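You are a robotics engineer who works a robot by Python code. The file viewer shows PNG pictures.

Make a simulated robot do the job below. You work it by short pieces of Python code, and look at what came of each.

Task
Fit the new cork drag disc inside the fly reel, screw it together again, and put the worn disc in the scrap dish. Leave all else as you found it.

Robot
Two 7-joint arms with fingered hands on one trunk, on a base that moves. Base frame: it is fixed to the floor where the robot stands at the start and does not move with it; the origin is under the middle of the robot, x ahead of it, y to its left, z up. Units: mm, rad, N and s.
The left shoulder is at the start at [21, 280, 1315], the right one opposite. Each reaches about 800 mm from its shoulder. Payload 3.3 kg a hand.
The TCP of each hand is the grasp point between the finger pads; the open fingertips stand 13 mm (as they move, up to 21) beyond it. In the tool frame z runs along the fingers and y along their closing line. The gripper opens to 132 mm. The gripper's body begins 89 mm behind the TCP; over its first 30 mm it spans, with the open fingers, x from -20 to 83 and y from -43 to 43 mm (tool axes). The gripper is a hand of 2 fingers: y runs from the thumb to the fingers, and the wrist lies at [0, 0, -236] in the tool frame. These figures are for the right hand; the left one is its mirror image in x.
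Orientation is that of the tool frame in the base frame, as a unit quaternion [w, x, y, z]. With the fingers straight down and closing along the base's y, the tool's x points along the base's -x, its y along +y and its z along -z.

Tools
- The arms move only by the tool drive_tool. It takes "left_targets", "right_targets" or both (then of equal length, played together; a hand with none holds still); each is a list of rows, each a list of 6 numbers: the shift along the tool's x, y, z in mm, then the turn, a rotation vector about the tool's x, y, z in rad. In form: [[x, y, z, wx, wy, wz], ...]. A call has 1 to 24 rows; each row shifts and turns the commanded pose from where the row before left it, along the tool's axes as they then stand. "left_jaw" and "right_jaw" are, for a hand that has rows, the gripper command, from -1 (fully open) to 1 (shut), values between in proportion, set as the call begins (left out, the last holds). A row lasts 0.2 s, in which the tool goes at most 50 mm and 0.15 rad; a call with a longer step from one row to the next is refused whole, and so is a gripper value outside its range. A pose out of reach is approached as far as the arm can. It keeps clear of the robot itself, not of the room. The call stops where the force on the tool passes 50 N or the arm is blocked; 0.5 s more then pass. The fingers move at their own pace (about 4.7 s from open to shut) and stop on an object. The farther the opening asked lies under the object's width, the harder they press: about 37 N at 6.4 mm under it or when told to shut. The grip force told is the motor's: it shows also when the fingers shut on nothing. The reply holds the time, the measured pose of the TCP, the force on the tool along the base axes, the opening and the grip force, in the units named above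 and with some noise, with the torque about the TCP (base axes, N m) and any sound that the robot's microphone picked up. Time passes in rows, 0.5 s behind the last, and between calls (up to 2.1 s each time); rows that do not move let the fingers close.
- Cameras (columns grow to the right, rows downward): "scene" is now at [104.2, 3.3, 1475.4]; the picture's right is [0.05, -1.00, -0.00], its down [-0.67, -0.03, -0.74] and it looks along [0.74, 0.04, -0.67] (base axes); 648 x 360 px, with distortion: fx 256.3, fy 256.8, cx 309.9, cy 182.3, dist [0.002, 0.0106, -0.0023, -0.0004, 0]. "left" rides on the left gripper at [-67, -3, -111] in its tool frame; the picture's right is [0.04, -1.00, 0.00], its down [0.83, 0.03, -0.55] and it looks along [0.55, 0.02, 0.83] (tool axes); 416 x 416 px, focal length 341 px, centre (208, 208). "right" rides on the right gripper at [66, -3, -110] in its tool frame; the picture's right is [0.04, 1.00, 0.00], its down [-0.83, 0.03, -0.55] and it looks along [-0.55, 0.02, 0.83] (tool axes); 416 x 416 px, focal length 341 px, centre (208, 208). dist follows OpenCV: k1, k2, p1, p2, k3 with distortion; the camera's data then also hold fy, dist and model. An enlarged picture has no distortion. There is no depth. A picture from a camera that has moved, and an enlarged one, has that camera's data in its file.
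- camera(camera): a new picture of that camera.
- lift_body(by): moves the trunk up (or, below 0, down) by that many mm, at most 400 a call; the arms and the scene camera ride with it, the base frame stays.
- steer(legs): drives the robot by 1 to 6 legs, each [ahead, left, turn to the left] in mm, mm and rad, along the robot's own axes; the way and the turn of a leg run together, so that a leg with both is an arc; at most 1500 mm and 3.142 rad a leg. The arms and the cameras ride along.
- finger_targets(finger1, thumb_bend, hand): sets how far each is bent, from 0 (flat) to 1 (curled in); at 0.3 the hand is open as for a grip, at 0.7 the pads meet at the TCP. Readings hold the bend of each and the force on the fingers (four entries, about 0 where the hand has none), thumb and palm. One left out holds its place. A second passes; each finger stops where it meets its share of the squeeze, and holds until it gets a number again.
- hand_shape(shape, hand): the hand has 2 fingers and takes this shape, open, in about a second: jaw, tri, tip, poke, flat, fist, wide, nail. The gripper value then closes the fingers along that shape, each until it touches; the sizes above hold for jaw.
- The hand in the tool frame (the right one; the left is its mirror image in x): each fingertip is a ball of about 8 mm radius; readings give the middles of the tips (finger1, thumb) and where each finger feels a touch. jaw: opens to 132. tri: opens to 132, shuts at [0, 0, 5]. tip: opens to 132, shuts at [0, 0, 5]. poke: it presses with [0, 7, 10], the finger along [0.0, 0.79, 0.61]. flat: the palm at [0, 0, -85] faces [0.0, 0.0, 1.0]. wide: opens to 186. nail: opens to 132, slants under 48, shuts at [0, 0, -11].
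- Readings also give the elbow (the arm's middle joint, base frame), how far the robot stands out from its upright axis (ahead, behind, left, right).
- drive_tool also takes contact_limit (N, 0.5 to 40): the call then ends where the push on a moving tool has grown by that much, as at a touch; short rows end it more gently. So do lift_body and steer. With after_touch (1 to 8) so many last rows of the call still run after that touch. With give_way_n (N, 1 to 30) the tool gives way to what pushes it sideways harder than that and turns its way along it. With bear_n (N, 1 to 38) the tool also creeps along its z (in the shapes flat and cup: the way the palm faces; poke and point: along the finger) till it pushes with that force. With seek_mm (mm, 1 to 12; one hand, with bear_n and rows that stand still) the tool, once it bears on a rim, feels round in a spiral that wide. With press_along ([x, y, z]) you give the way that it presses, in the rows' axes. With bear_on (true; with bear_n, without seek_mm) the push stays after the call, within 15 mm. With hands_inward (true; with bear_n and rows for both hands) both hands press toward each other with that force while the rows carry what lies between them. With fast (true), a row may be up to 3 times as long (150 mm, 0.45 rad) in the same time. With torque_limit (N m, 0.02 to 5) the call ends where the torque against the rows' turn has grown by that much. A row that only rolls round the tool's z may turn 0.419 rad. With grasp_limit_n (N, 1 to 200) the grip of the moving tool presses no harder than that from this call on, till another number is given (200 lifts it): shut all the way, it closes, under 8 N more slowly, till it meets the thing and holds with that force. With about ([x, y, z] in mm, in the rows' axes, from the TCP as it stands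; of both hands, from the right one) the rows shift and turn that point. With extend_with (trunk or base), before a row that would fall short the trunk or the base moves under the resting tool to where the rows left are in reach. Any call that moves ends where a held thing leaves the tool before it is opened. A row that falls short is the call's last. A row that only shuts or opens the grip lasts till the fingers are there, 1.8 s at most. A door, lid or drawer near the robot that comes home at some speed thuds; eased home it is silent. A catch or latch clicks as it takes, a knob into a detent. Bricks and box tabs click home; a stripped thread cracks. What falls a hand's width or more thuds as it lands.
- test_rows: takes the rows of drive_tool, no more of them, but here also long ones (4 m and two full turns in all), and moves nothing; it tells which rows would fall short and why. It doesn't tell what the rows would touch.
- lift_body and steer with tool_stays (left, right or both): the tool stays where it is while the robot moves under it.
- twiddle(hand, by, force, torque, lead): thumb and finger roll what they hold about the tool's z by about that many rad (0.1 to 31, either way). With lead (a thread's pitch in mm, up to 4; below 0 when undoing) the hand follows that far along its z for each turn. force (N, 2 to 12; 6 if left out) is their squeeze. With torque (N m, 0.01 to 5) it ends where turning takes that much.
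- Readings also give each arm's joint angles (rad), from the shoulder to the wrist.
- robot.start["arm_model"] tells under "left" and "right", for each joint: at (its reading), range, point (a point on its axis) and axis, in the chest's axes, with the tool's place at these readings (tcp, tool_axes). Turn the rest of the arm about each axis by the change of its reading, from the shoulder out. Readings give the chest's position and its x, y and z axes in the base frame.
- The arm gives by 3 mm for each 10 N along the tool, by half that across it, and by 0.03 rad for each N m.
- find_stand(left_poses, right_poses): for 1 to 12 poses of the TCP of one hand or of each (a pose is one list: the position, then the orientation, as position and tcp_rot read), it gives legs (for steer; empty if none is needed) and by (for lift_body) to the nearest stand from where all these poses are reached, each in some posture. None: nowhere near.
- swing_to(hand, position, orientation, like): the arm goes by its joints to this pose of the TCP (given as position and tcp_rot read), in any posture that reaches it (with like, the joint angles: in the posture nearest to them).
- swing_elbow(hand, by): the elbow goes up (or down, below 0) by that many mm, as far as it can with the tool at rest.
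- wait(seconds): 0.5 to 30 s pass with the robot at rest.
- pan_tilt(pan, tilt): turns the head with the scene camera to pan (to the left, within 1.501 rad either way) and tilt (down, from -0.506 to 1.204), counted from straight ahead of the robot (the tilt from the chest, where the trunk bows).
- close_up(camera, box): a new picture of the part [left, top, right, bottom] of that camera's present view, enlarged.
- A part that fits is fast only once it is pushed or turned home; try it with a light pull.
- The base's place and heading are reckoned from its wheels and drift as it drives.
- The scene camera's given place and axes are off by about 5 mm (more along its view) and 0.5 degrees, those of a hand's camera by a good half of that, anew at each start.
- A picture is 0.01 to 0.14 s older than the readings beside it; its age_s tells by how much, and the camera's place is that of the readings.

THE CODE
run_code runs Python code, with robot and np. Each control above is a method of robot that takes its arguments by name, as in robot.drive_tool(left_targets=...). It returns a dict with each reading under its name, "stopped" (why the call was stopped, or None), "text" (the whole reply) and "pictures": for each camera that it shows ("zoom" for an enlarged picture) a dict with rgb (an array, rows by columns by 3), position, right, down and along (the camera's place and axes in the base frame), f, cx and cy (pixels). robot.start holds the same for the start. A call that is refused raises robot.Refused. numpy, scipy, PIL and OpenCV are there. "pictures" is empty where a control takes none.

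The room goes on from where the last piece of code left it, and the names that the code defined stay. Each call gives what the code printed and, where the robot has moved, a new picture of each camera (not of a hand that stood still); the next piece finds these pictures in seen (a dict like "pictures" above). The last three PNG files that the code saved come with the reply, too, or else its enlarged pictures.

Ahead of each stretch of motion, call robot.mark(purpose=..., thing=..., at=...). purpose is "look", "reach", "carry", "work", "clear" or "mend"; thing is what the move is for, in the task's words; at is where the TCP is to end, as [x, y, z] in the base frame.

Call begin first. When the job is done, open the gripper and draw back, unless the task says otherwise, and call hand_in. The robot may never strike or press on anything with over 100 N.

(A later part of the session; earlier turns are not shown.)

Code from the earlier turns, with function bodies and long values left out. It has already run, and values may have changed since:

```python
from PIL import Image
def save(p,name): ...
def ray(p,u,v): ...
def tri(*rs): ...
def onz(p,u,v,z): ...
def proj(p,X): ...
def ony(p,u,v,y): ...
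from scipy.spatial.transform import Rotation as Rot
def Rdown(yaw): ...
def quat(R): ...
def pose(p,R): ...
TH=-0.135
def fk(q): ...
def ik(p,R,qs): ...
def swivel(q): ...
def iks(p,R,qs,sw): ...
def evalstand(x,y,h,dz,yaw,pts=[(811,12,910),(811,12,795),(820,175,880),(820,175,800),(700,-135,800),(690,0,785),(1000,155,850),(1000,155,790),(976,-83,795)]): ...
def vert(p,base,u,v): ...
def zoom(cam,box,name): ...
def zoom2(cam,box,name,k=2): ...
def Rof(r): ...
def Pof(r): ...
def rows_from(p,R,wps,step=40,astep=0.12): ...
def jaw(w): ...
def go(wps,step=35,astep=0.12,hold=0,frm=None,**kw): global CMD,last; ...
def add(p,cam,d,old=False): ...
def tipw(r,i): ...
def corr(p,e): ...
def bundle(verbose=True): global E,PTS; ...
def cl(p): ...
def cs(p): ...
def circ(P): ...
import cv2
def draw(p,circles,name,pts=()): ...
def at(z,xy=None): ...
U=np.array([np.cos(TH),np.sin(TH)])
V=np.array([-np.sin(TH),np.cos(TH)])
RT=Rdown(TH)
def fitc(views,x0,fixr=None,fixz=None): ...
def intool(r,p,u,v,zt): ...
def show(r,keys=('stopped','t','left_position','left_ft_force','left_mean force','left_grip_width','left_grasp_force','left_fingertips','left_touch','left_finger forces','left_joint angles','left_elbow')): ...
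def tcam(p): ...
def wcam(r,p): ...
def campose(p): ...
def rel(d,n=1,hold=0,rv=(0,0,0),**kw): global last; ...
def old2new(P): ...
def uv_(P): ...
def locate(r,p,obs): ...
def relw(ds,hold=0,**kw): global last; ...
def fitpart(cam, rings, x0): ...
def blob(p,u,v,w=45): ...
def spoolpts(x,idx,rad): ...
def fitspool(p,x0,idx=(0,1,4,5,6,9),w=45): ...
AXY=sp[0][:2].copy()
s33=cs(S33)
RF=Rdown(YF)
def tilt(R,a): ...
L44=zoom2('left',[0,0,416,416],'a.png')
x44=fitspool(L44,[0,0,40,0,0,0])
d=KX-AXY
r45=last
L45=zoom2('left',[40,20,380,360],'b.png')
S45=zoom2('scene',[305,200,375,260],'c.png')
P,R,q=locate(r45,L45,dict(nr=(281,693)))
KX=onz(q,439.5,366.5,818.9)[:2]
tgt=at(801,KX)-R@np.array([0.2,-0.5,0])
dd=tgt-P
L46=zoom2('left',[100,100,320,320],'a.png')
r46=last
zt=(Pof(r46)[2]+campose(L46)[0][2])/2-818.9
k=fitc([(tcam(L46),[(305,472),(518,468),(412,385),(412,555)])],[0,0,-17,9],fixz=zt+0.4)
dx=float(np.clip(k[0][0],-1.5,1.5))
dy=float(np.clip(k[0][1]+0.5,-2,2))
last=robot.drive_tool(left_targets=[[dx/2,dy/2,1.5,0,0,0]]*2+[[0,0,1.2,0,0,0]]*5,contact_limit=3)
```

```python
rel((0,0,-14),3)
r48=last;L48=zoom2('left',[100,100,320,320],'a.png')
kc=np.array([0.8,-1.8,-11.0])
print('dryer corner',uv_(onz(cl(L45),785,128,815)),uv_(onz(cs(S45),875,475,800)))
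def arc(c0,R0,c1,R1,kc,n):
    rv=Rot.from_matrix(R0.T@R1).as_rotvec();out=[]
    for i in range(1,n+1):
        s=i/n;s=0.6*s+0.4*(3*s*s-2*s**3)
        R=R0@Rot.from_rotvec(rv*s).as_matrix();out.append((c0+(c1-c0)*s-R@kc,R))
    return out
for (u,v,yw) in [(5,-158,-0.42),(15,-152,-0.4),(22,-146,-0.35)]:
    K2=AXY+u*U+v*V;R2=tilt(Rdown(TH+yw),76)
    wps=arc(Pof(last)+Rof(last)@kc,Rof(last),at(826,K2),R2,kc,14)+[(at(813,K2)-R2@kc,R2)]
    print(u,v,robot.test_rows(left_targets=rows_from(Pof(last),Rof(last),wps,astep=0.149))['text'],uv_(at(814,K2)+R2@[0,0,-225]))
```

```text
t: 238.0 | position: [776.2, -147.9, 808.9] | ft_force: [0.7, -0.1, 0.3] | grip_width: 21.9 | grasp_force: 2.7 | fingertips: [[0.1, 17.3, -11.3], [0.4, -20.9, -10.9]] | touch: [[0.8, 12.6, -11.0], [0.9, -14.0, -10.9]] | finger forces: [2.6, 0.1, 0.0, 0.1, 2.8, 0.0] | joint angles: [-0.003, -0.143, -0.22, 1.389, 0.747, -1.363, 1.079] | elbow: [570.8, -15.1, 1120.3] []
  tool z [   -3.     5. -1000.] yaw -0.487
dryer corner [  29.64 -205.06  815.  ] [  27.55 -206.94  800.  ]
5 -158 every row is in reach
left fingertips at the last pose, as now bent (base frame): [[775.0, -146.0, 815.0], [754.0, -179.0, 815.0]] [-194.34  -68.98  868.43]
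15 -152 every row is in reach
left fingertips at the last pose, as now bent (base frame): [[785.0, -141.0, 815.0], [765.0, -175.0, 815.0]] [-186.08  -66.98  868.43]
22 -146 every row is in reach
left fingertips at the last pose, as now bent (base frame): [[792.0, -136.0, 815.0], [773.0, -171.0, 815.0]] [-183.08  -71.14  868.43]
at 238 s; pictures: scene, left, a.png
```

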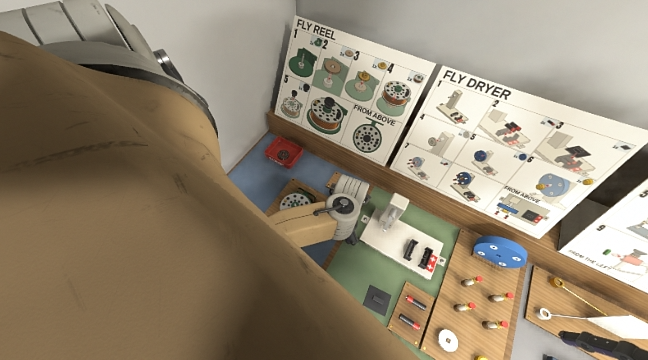

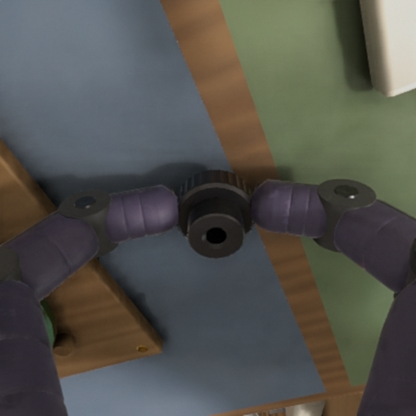

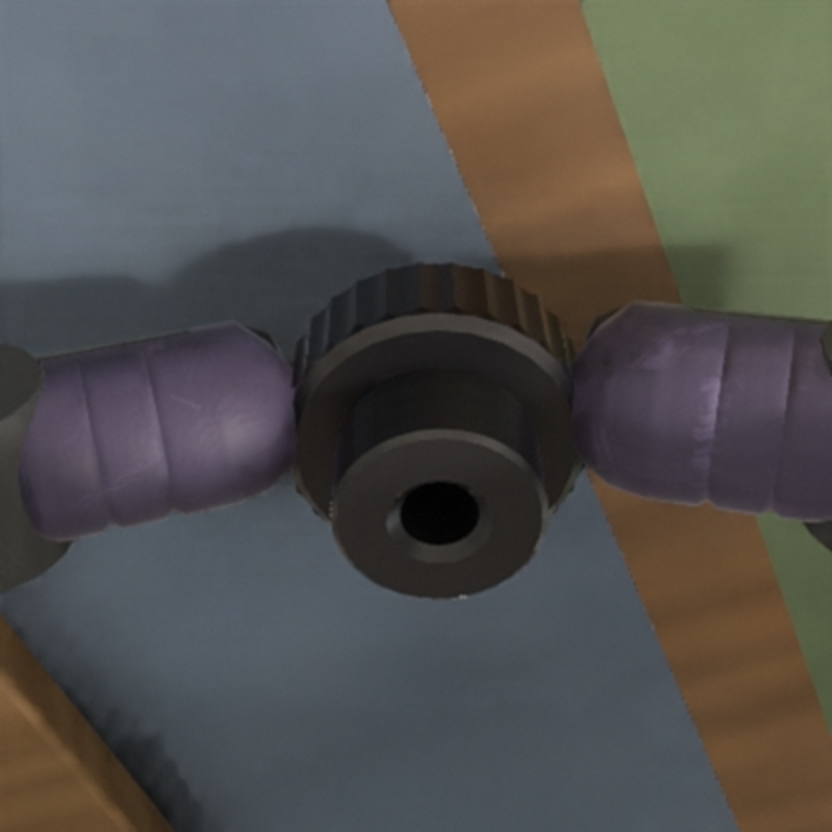

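```python
K2=AXY+5*U-158*V;RF2=Rdown(TH-0.42);R2=tilt(RF2,76)
robot.mark(purpose='mend',thing='fly reel knob',at=(at(814,K2)-R2@kc).tolist())
go(arc(Pof(last)+Rof(last)@kc,Rof(last),at(828,K2),R2,kc,18),astep=0.149)
r49=last;L49=zoom2('left',[0,0,416,416],'a.png');S49=zoom2('scene',[270,180,390,290],'b.png')
```

```text
t: 242.3 | position: [773.6, -167.1, 826.6] | ft_force: [0.4, 0.4, 0.1] | grip_width: 21.9 | grasp_force: 2.8 | fingertips: [[0.1, 17.3, -11.3], [0.4, -20.9, -10.9]] | touch: [[1.7, 11.3, -10.9], [1.1, -15.2, -11.1]] | finger forces: [2.8, 0.0, 0.0, 0.0, 2.7, 0.0] | joint angles: [-0.333, -0.094, -0.152, 0.894, 0.133, 0.764, 1.543] | elbow: [495.3, 46.2, 1126.3] []
  tool z [ 823. -514. -239.] yaw -0.558
at 242 s; pictures: scene, left, a.png, b.png
```

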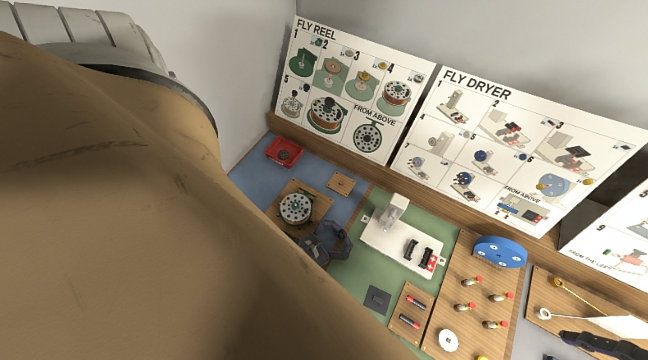

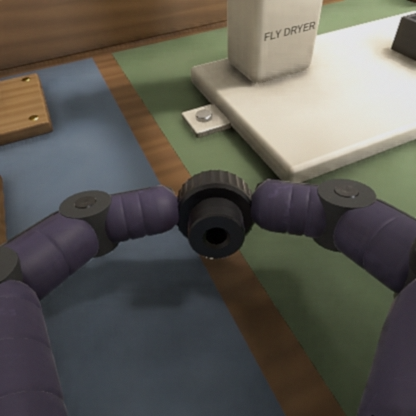

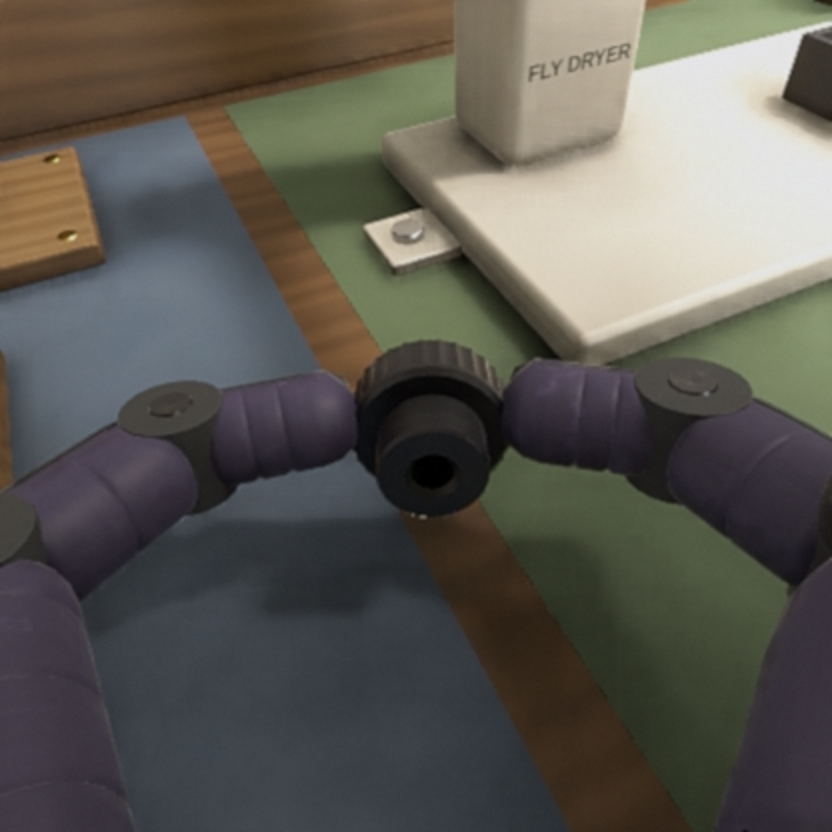

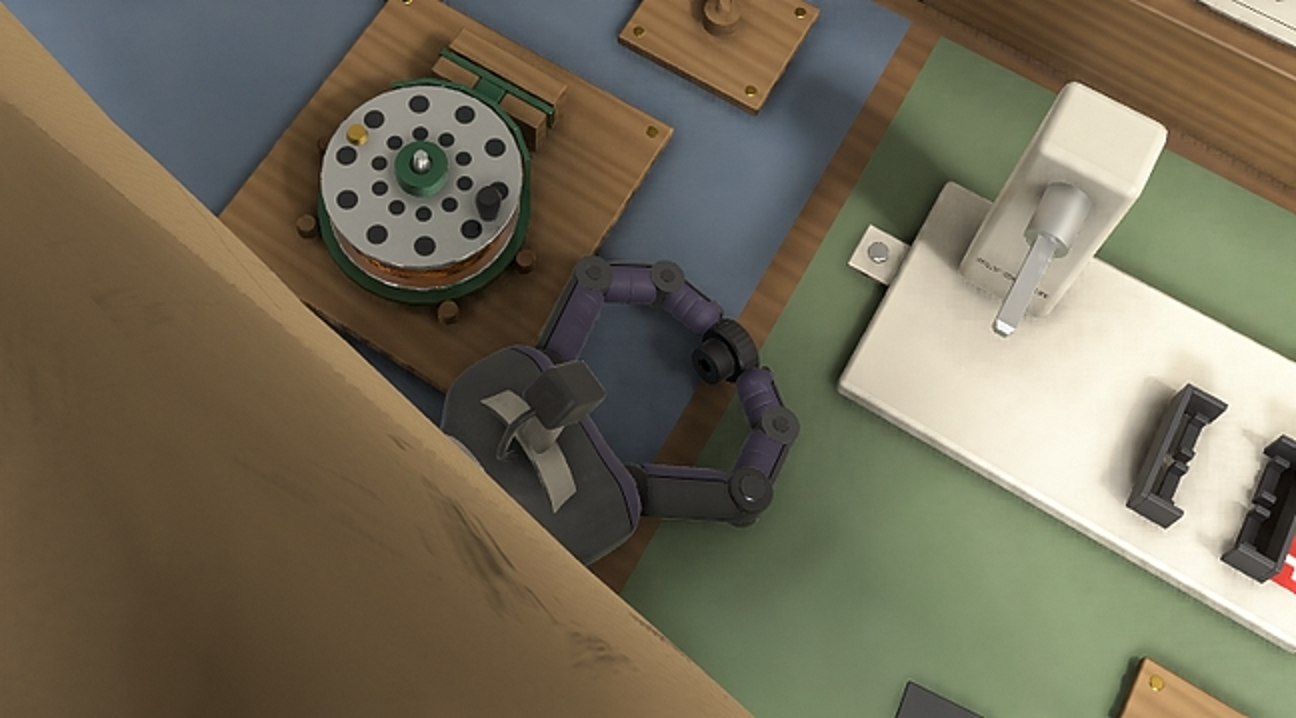

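```python
relw([((0,0,-10),4),((0,0,-6),6)],contact_limit=1.8)
r50=last;L50=zoom2('left',[100,100,320,320],'a.png');S50=zoom2('scene',[315,215,365,255],'b.png')
```

```text
stopped: stopped in row 10 (left hand): the force on the tool changed by as much as was asked; the commanded pose now lies on the row's line, as far along as the tool got | t: 244.7 | position: [774.1, -165.6, 813.4] | ft_force: [0.2, 0.3, 1.1] | grip_width: 22.4 | grasp_force: 2.8 | fingertips: [[0.1, 17.3, -11.3], [0.4, -20.9, -10.9]] | touch: [[0.7, 12.0, -10.4], [1.2, -14.7, -10.4]] | finger forces: [3.2, 0.0, 0.0, 0.0, 3.3, 0.1] | joint angles: [-0.262, -0.103, -0.131, 0.74, 0.124, 0.845, 1.546] | elbow: [511.0, 35.0, 1120.5] []
  tool z [ 825. -512. -238.] yaw -0.558
at 245 s; pictures: scene, left, a.png, b.png
```

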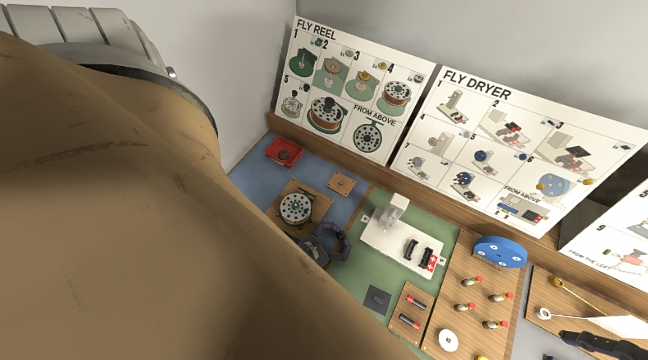

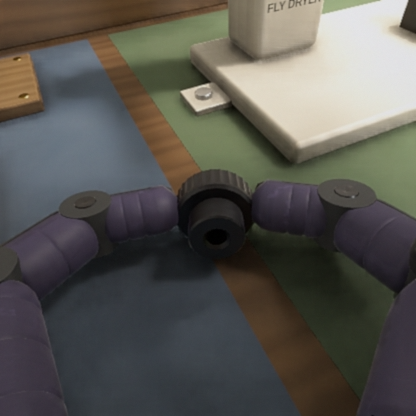

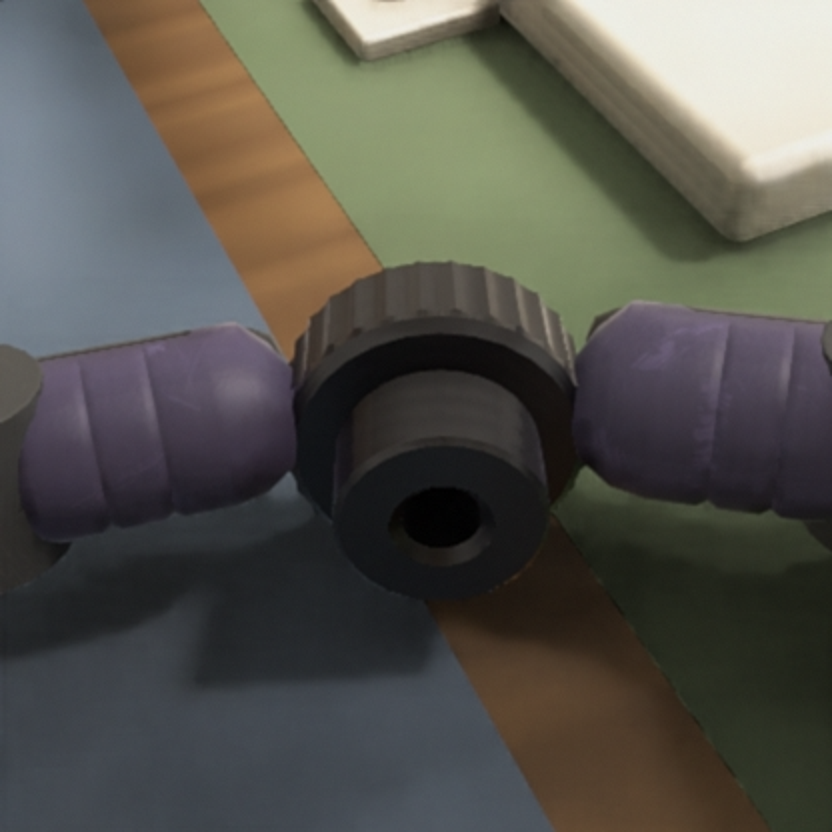

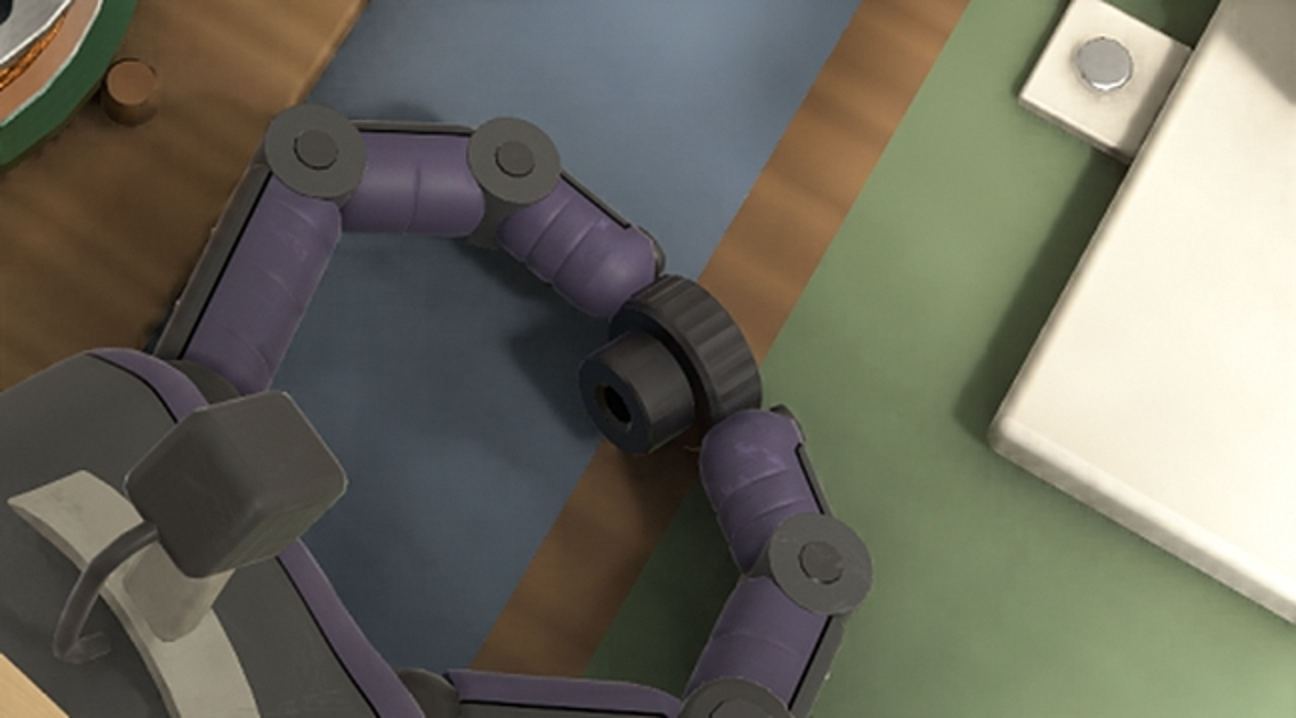

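```python
rel((0,0,0),4,left_jaw=jaw(40))
r51=last;L51=zoom2('left',[100,100,320,320],'a.png');S51=zoom2('scene',[315,215,365,255],'b.png')
```

```text
t: 246.5 | position: [774.2, -165.5, 813.2] | ft_force: [-1.3, 0.1, 0.1] | mean force: [-0.03, -0.08, 0.37] | grip_width: 39.6 | grasp_force: 0.1 | fingertips: [[-0.1, 28.2, -10.9], [0.0, -29.4, -11.5]] | finger forces: [0.0, 0.1, 0.0, 0.0, 0.1, 0.0] | joint angles: [-0.26, -0.103, -0.131, 0.737, 0.124, 0.846, 1.546] | elbow: [508.9, 35.3, 1122.6] []
  tool z [ 825. -512. -238.] yaw -0.558
at 247 s; pictures: scene, left, a.png, b.png
```

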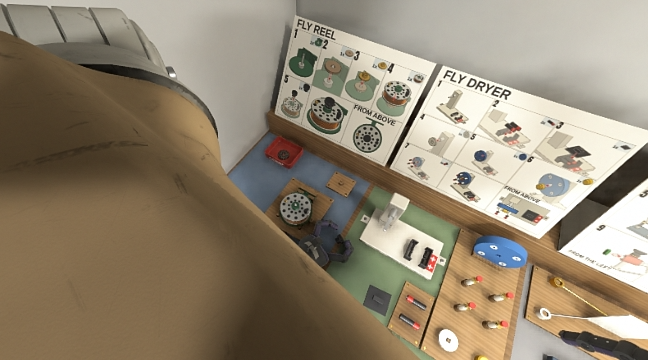

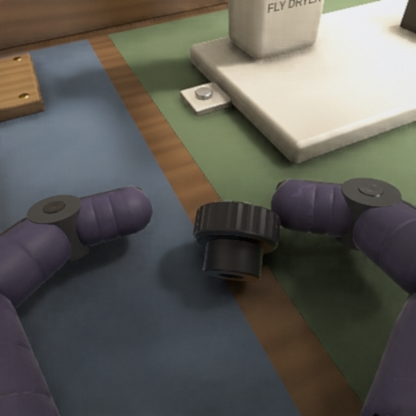

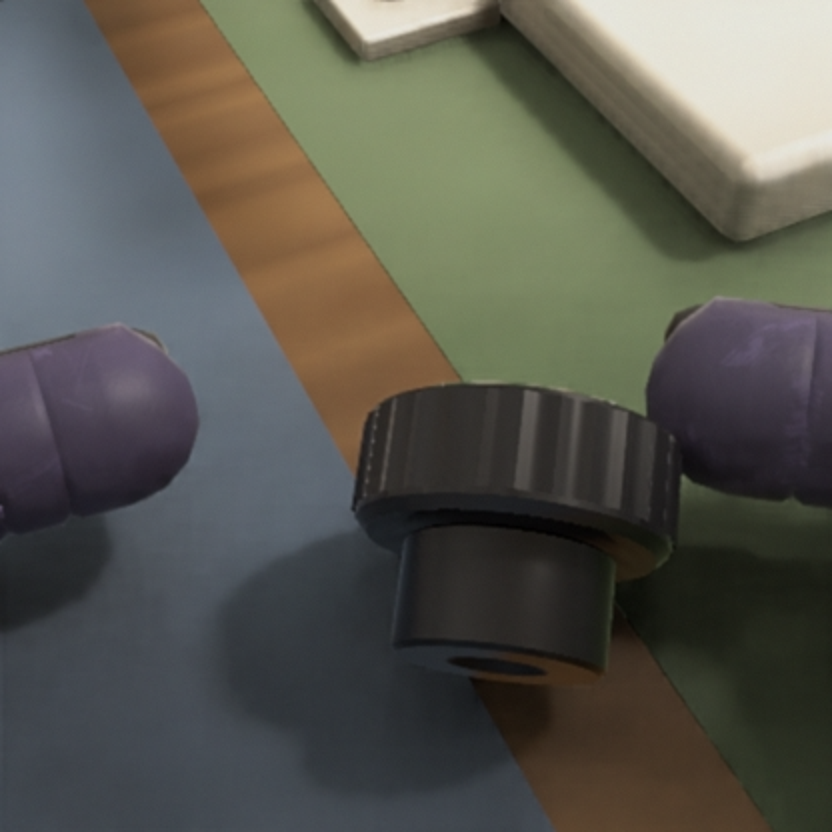

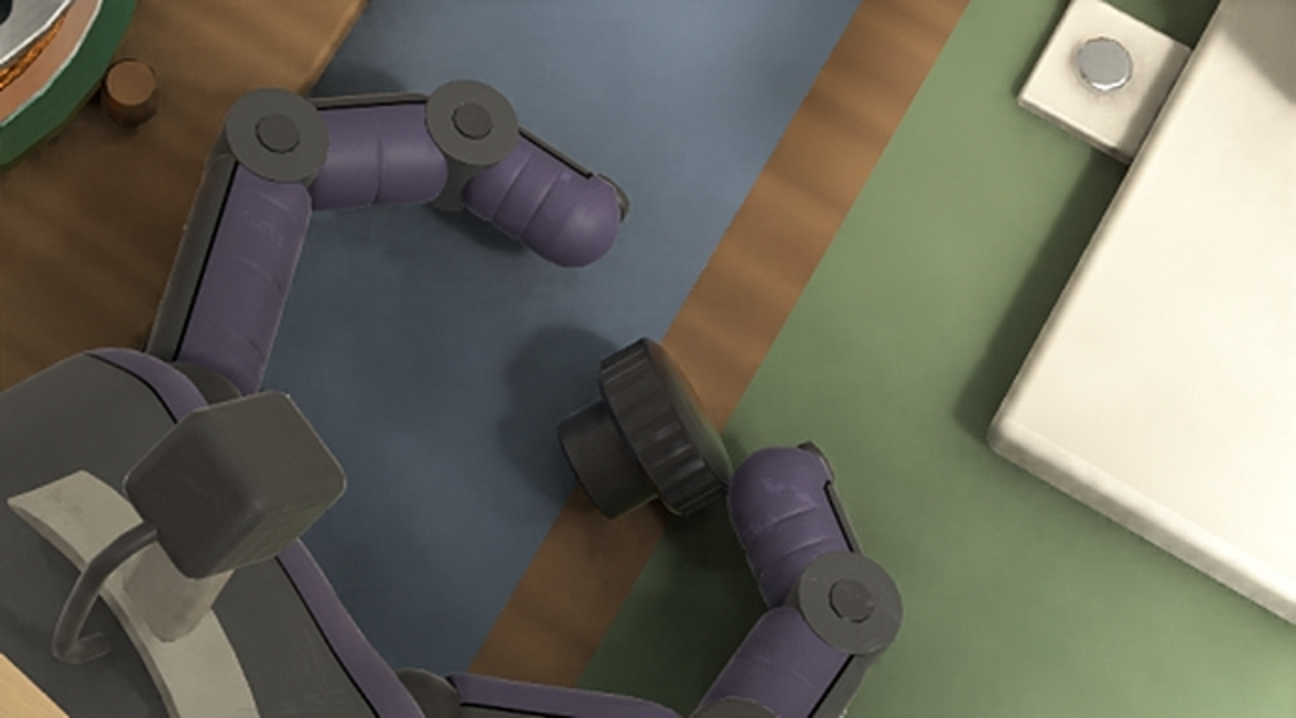

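```python
L52=zoom2('left',[100,100,320,320],'a.png');S52=zoom2('scene',[315,215,365,255],'b.png')
P,R,q52=locate(r51,L52,{})
PROF=[(0,12.7),(1,13.75),(9,13.75),(10,12.7),(10,9),(19.3,9),(20,8.5)]
def knobrings(x,n=90):
    # x: head centre (5 mm from the face), azimuth and elevation of the direction the face looks
    a=np.array([np.cos(x[4])*np.cos(x[3]),np.cos(x[4])*np.sin(x[3]),np.sin(x[4])])
    e1=np.array([-np.sin(x[3]),np.cos(x[3]),0]);e2=np.cross(a,e1);t=np.linspace(0,2*np.pi,n,endpoint=False)[:,None]
    return [x[:3]+(5-h)*a+r*(np.cos(t)*e1+np.sin(t)*e2) for h,r in PROF]
def projN(p,X):
    q=X-p['position'];z=q@p['along'];return np.c_[p['cx']+p['f']*(q@p['right'])/z,p['cy']+p['f']*(q@p['down'])/z]
def hulls(p,x):
    rs=knobrings(x);return [cv2.convexHull(projN(p,np.vstack(g)).astype(np.float32)) for g in (rs[:4],rs[4:])]
def fitknob(views,x0):
    def f(x):
        res=[]
        for p,hp,np_ in views:
            H=hulls(p,x);s=np.linalg.norm(x[:3]-p['position'])/p['f']
            res+=[cv2.pointPolygonTest(H[0],(float(u),float(v)),True)*s for u,v in hp]+[cv2.pointPolygonTest(H[1],(float(u),float(v)),True)*s for u,v in np_]
        return np.array(res)
    x=np.array(x0,float)
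    for it in range(25):
        r0=f(x);J=np.array([(f(x+d)-f(x-d))/(2*d.sum()) for d in np.diag([.05,.05,.05,.004,.004])]).T
        x=x-np.linalg.solve(J.T@J+np.diag([.02,.02,.02,3,3]),J.T@r0)*0.7
    print('knob',x[:3],np.degrees(x[3:]),round(float(np.std(f(x))),2));return x
def drawknob(p,x,name):
    im=np.ascontiguousarray(p['rgb']).copy()
    for h in hulls(p,x): cv2.polylines(im,[h.astype(np.int32)],True,(255,0,0),1)
    Image.fromarray(im).save(name)
xk=fitknob([(q52,[(352,505),(362,425),(400,394),(490,381),(580,392),(660,424),(681,450),(677,545),(640,576),(380,545)],[(400,560),(392,640),(440,671),(530,686),(606,672),(614,590)]),
 (cs(S52),[(643,337),(606,355),(598,385),(690,385),(720,440),(729,482),(685,516)],[(580,407),(558,432),(577,483),(612,519),(640,506)])],[755,-165,813.5,-0.6,0.47])
drawknob(q52,xk,'a.png');drawknob(cs(S52),xk,'b.png')
```

```text
located [ 775.05 -166.11  813.67] [0. 0. 0. 0. 0. 0.] rms 0.0
knob [ 754.5  -163.14  817.37] [-41.98  24.04] 0.6
at 247 s; pictures: a.png, b.png
```

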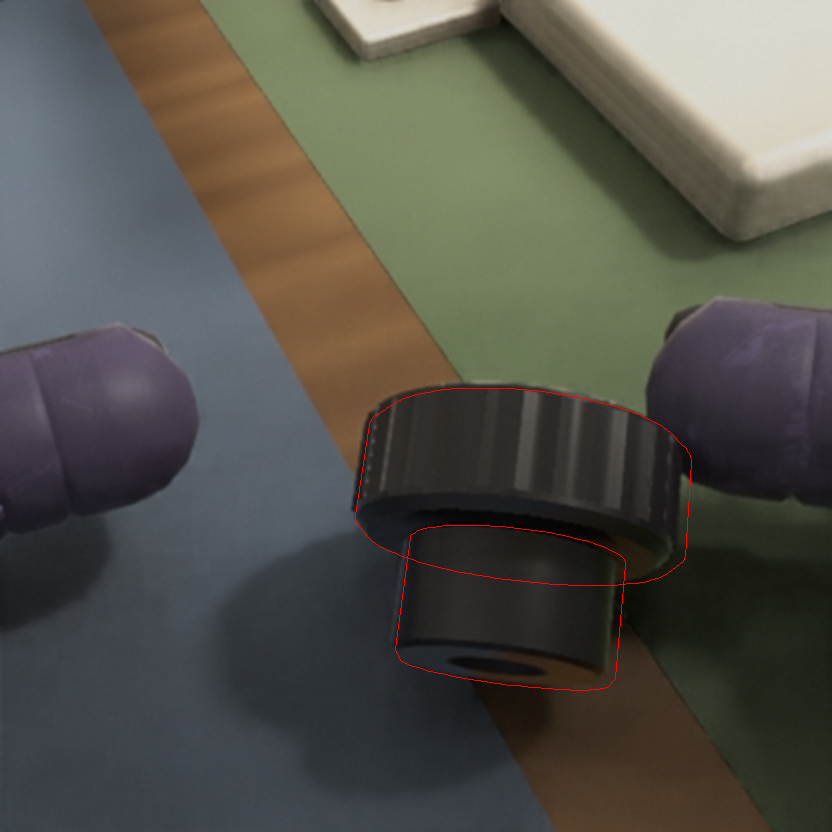

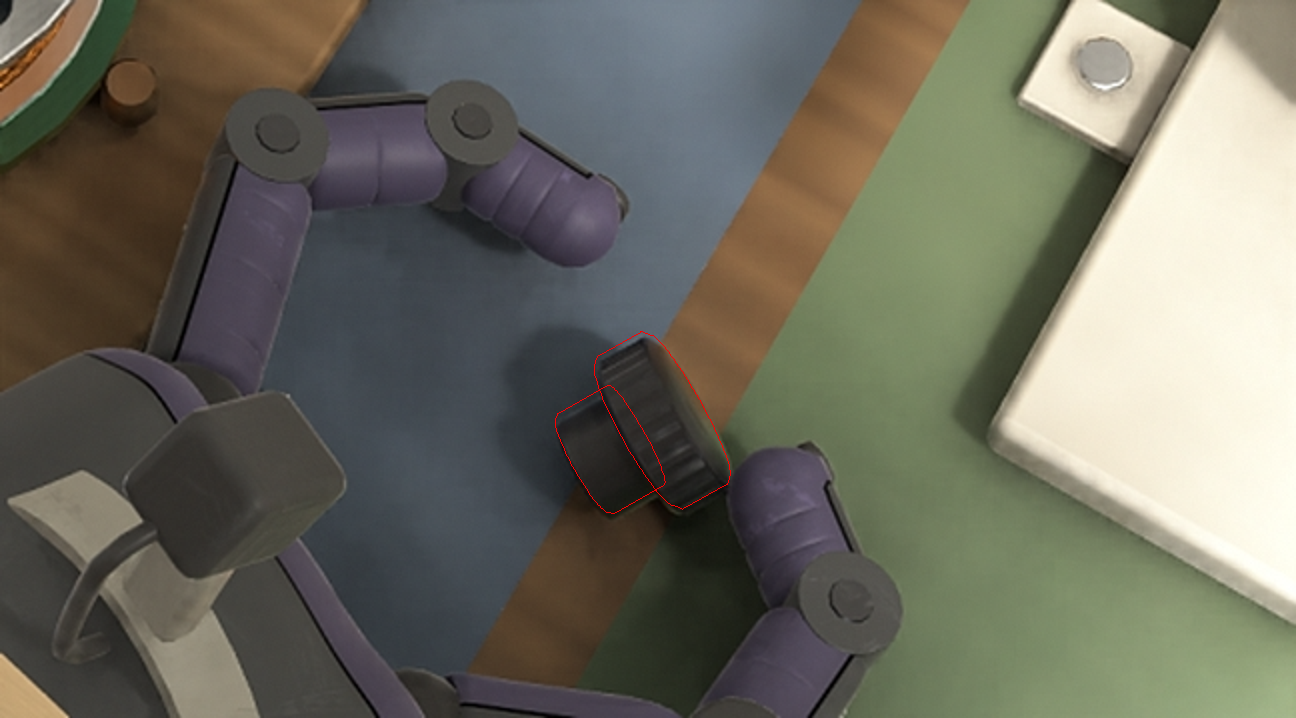

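```python
def fitknob(views,x0,prior=None):
    def f(x):
        res=[]
        for p,hp,np_ in views:
            H=hulls(p,x);s=np.linalg.norm(x[:3]-p['position'])/p['f']
            res+=[cv2.pointPolygonTest(H[0],(float(u),float(v)),True)*s for u,v in hp]+[cv2.pointPolygonTest(H[1],(float(u),float(v)),True)*s for u,v in np_]
        if prior: res+=[(x[i]-m)*w for i,m,w in prior]
        return np.array(res)
    x=np.array(x0,float)
    for it in range(30):
        r0=f(x);J=np.array([(f(x+d)-f(x-d))/(2*d.sum()) for d in np.diag([.05,.05,.05,.004,.004])]).T
        x=x-np.linalg.solve(J.T@J+np.diag([.02,.02,.02,3,3]),J.T@r0)*0.7
    print('knob',x[:3],np.degrees(x[3:]),round(float(np.std(f(x))),2));return x
vh=(q52,[(352,505),(362,425),(400,394),(490,381),(580,392),(660,424),(681,450),(677,545),(640,576),(380,545)],[(400,560),(392,640),(440,671),(530,686),(606,672),(614,590)])
vs=(cs(S52),[(643,337),(606,355),(598,385),(690,385),(720,440),(729,482),(685,516)],[(580,407),(558,432),(577,483),(612,519),(640,506)])
xa=fitknob([vh],xk,[(2,813.2,3)]);xb=fitknob([vs],xk,[(2,813.2,3)]);xk=0.7*xa+0.3*xb
kc=np.array([0.2,-0.6,-11.0]);R3=Rdown(xk[3])
print(R.T@(xk[:3]-P))
c0=P+R@kc;c1=c0+R@np.array([-1.5,-5,0])
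robot.mark(purpose='mend',thing='fly reel knob',at=(xk[:3]-R3@kc).tolist())
wps=[(c1-R@kc,R,3)]+arc(c1,R,xk[:3]+[0,0,1],R3,kc,13)
t=robot.test_rows(left_targets=rows_from(P,R,wps,astep=0.149));print(t['text'])
if 'every row' in t['text']: go(wps,astep=0.149,frm=(P,R),left_jaw=jaw(45))
r53=last;L53=zoom2('left',[100,100,320,320],'a.png');S53=zoom2('scene',[315,215,365,255],'b.png')
```

```text
knob [ 757.63 -164.7   813.27] [-40.87  17.49] 0.31
knob [ 755.12 -163.55  813.2 ] [-43.09  25.6 ] 0.21
[  4.32  -8.1  -15.78]
every row is in reach
left fingertips at the last pose, as now bent (base frame): [[775.0, -144.0, 814.0], [737.0, -186.0, 814.0]]
t: 249.9 | position: [757.8, -164.1, 802.9] | ft_force: [-0.4, 0.6, -1.4] | grip_width: 42.3 | grasp_force: 0.2 | fingertips: [[0.1, 31.2, -10.8], [0.0, -31.3, -10.8]] | finger forces: [0.0, 0.0, 0.0, 0.0, 0.0, 0.0] | joint angles: [-0.044, -0.079, -0.319, 1.414, 0.459, -1.37, 1.22] | elbow: [561.4, 6.2, 1115.5] []
  tool z [    1.    -3. -1000.] yaw -0.726
at 250 s; pictures: scene, left, a.png, b.png
```

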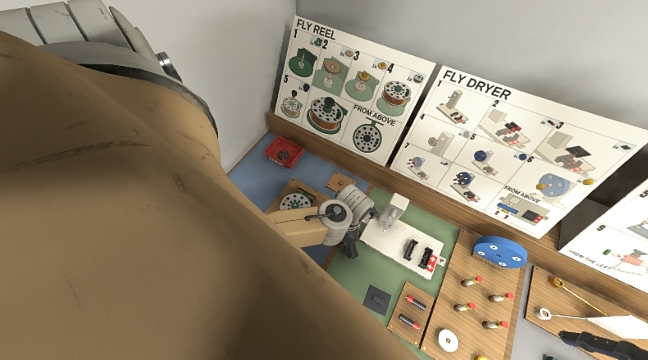

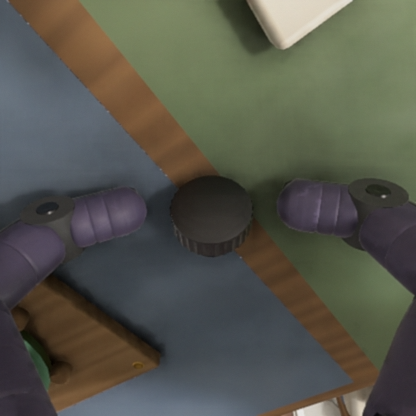

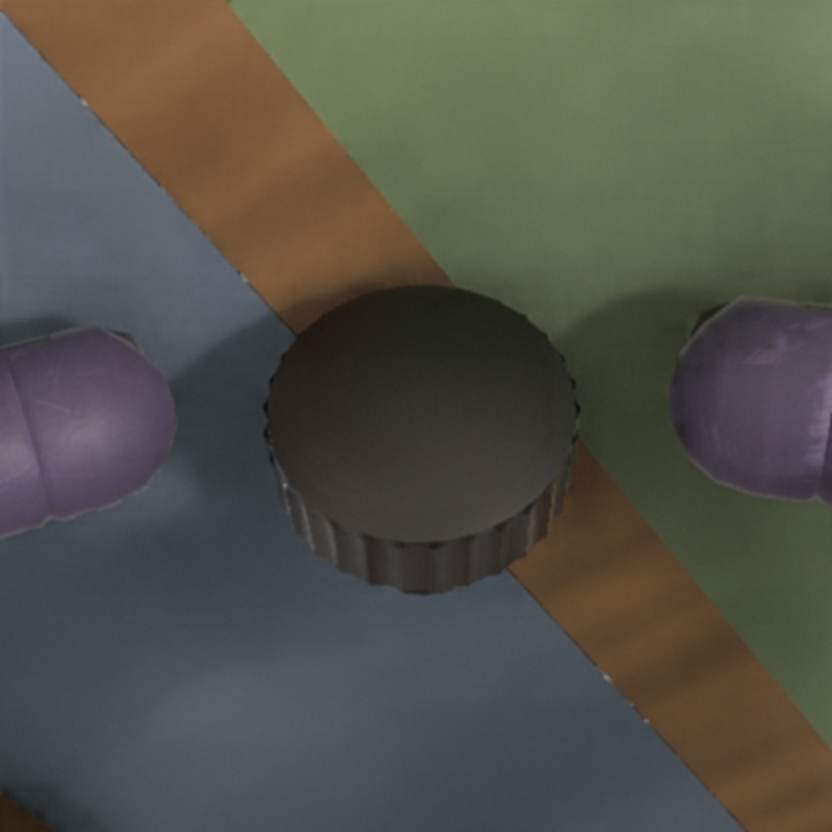

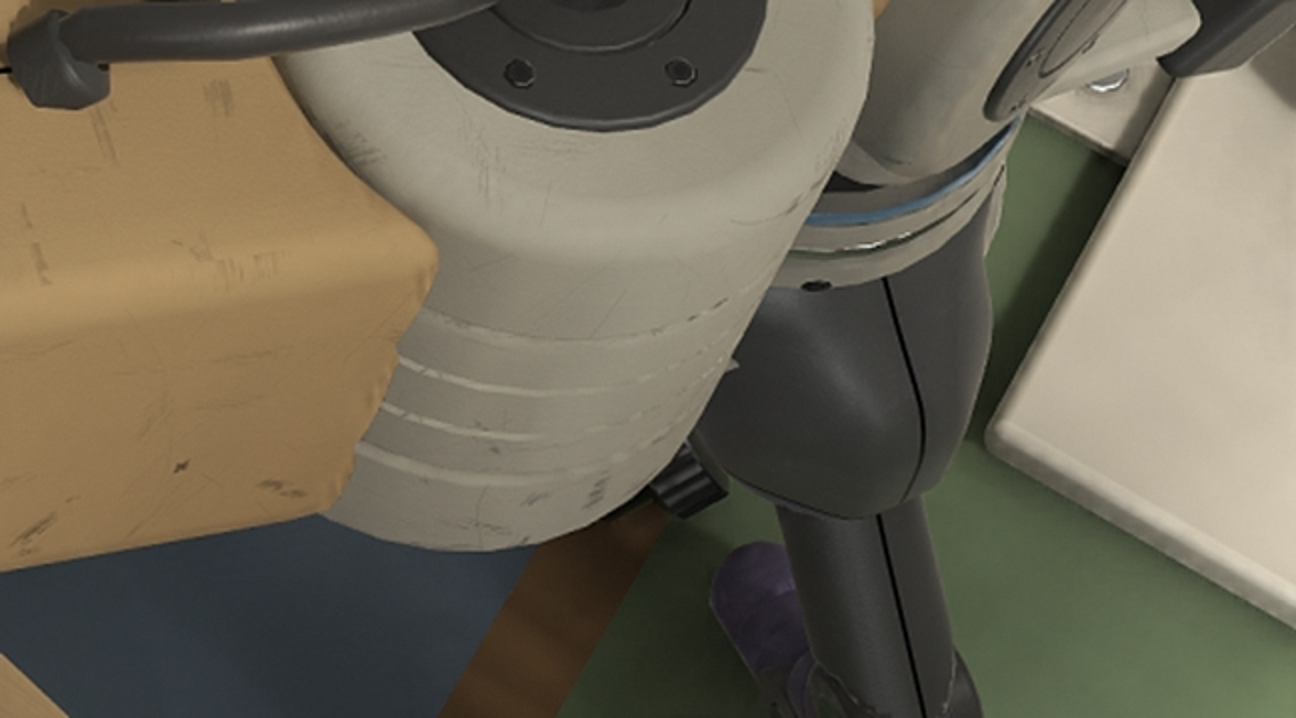

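```python
P,R,q53=locate(r53,L53,{})
v3=(q53,[(420,285),(340,305),(285,358),(264,415),(283,495),(318,555),(420,594),(510,566),(560,508),(580,415),(555,350),(500,303)],[])
x1=fitknob([vh,v3,vs],xk,[(2,813.2,1)]);x2=fitknob([v3],xk,[(2,813.2,2),(3,xk[3],20)])
print(R.T@(x1[:3]-P),R.T@(x2[:3]-P));drawknob(q53,x2,'a.png')
print('ball rows',proj(tcam(L53),[0,23.2,-10.8]),proj(tcam(L53),[0,-23.2,-10.8]),'head centre',proj(q53,x2[:3]))
print('held before',fitc([(tcam(L48),[(332,513),(548,510),(440,429),(440,598)])],[0,0,-23,9],fixz=-22.5))
```

```text
located [ 757.16 -164.02  803.01] [0. 0. 0. 0. 0. 0.] rms 0.0
knob [ 756.49 -163.85  813.94] [-40.62  21.7 ] 0.78
knob [ 756.71 -163.37  813.2 ] [-41.57  27.27] 0.1
[  0.59  -0.33 -10.93] [  0.75   0.17 -10.19]
ball rows [167.71 441.26] [682.33 422.18] head centre [422.1  434.78]
held before (array([  0.56,  -1.21, -13.75,   8.91]), 0.02)
at 250 s; pictures: a.png
```

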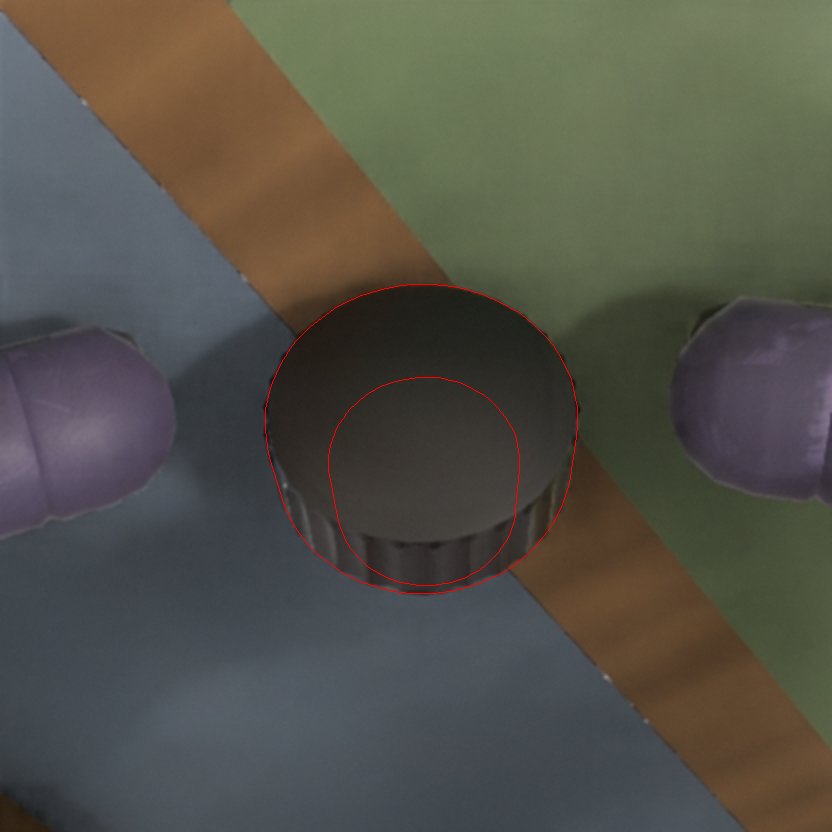

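```python
rel((1.7,0.2,0.4),1)
rel((0,0,0),5,left_jaw=1.0,grasp_limit_n=5)
L54=zoom2('left',[100,100,320,320],'a.png')
if last['left_grasp_force']>2 and last['left_grip_width']>19: rel((0,0,-12),3)
r55=last;L55=zoom2('left',[100,100,320,320],'b.png')
```

```text
t: 250.3 | position: [756.0, -163.1, 802.9] | ft_force: [-0.6, -0.4, -1.2] | grip_width: 42.3 | grasp_force: 0.0 | fingertips: [[0.1, 31.2, -10.8], [0.0, -31.3, -10.8]] | finger forces: [0.0, 0.1, 0.0, 0.0, 0.0, 0.0] | joint angles: [-0.049, -0.075, -0.318, 1.419, 0.459, -1.372, 1.218] | elbow: [563.3, 6.5, 1113.7] []
  tool z [    0.     0. -1000.] yaw -0.726
t: 252.7 | position: [755.9, -163.2, 802.8] | ft_force: [-0.6, -0.7, -1.2] | mean force: [0.07, 0.05, 0.06] | grip_width: 19.4 | grasp_force: 5.0 | fingertips: [[0.6, 15.3, -11.4], [-0.3, -24.1, -11.1]] | touch: [[0.7, 8.8, -10.9], [-0.5, -18.1, -12.0]] | finger forces: [5.9, 0.0, 0.0, 0.1, 5.9, 0.0] | joint angles: [-0.049, -0.077, -0.318, 1.419, 0.457, -1.37, 1.218] | elbow: [563.3, 6.5, 1113.7] []
  tool z [    0.     0. -1000.] yaw -0.726
t: 253.8 | position: [755.5, -163.5, 815.7] | ft_force: [-1.3, -0.3, -0.3] | grip_width: 19.4 | grasp_force: 5.4 | fingertips: [[0.6, 15.3, -11.4], [-0.3, -24.1, -11.1]] | touch: [[1.5, 9.3, -10.2], [-0.3, -17.9, -12.3]] | finger forces: [5.9, 0.1, 0.0, 0.1, 6.0, 0.0] | joint angles: [-0.052, -0.052, -0.353, 1.477, 0.485, -1.422, 1.225] | elbow: [565.4, 11.3, 1114.2] []
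  tool z [    1.    -3. -1000.] yaw -0.726
at 254 s; pictures: scene, left, a.png, b.png
```

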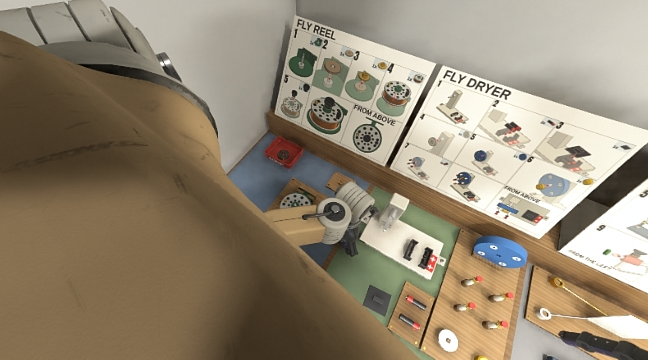

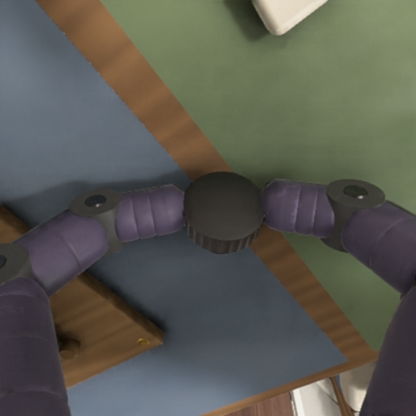

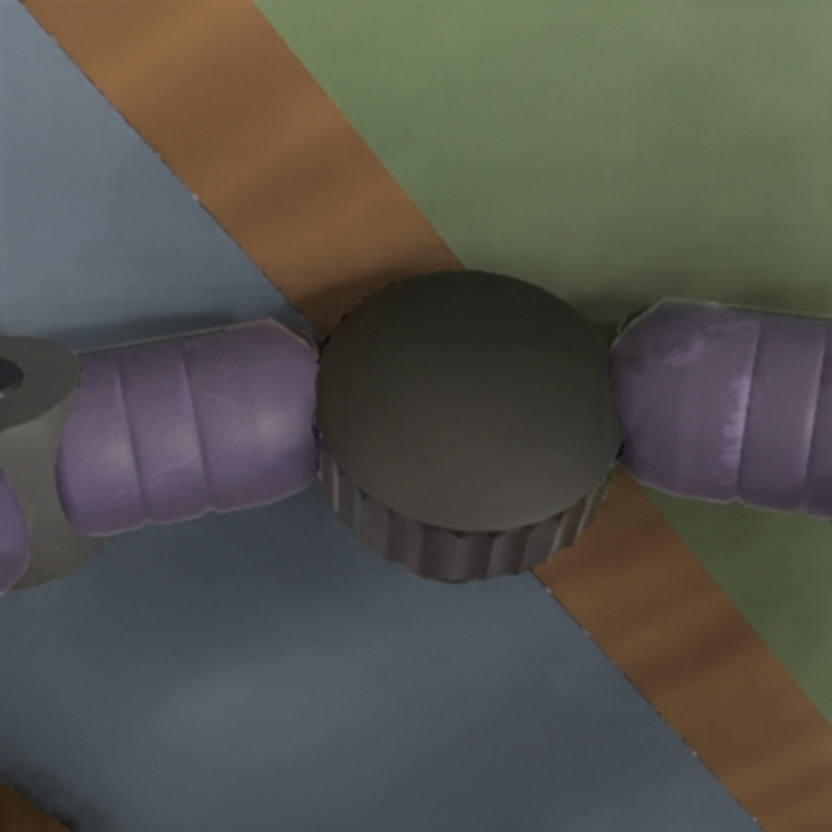

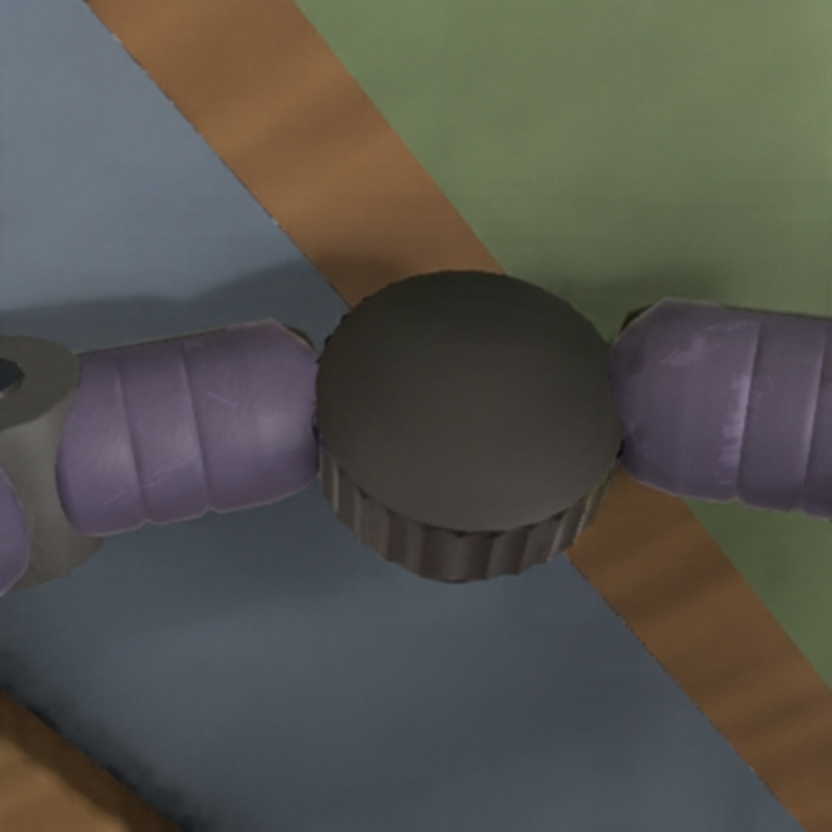

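```python
P,R,q55=locate(r55,L55,{})
v5=(q55,[(466,270),(390,286),(335,330),(315,395),(320,470),(352,535),(455,583),(545,563),(600,512),(626,420),(608,342),(550,290)],[])
x5=fitknob([v5],np.r_[P+R@[-1,-4.3,-10.6],xk[3]-0.12,0.47],[(2,P[2]+10.6,1)]);drawknob(q55,x5,'a.png')
def axis_of(x): return np.array([np.cos(x[4])*np.cos(x[3]),np.cos(x[4])*np.sin(x[3]),np.sin(x[4])])
ka=R.T@axis_of(x5);kc=R.T@(x5[:3]-P);print(ka,kc)
R4=tilt(RF2,63);a=R4@ka;ax=np.cross(a,[0,0,1.]);R4=Rot.from_rotvec(ax/np.linalg.norm(ax)*np.arccos(a[2])).as_matrix()@R4
print('extra turn',np.degrees(np.arccos(a[2])),R4)
K3=AXY+5*U-160*V
wps=arc(P+R@kc,R,at(825,K3),R4,kc,14)
t=robot.test_rows(left_targets=rows_from(P,R,wps+[(at(812,K3)-R4@kc,R4)],astep=0.149));print(t['text'])
for nm,pt in dict(lp=[12,60,-42],rp=[12,-66,-42],ld=[11,42,-16],rd=[11,-48,-16]).items(): print(nm,uv_(at(814,K3)+R4@(pt-kc)))
```

```text
located [ 755.61 -163.19  815.87] [0. 0. 0. 0. 0. 0.] rms 0.0
knob [ 753.51 -166.65  826.49] [-44.25  28.94] 0.12
[-0.88 -0.04 -0.48] [ -0.74  -3.98 -10.62]
extra turn 3.0062706234535246 [[-0.43  0.53  0.73]
 [ 0.22  0.85 -0.48]
 [-0.88 -0.04 -0.48]]
every row is in reach
left fingertips at the last pose, as now bent (base frame): [[773.0, -148.0, 810.0], [753.0, -181.0, 811.0]]
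lp [  0.38 -87.77 815.34]
rp [ -50.88 -202.75  820.54]
ld [  14.1  -114.1   804.42]
rd [ -22.51 -196.24  808.14]
at 254 s; pictures: scene, a.png
```

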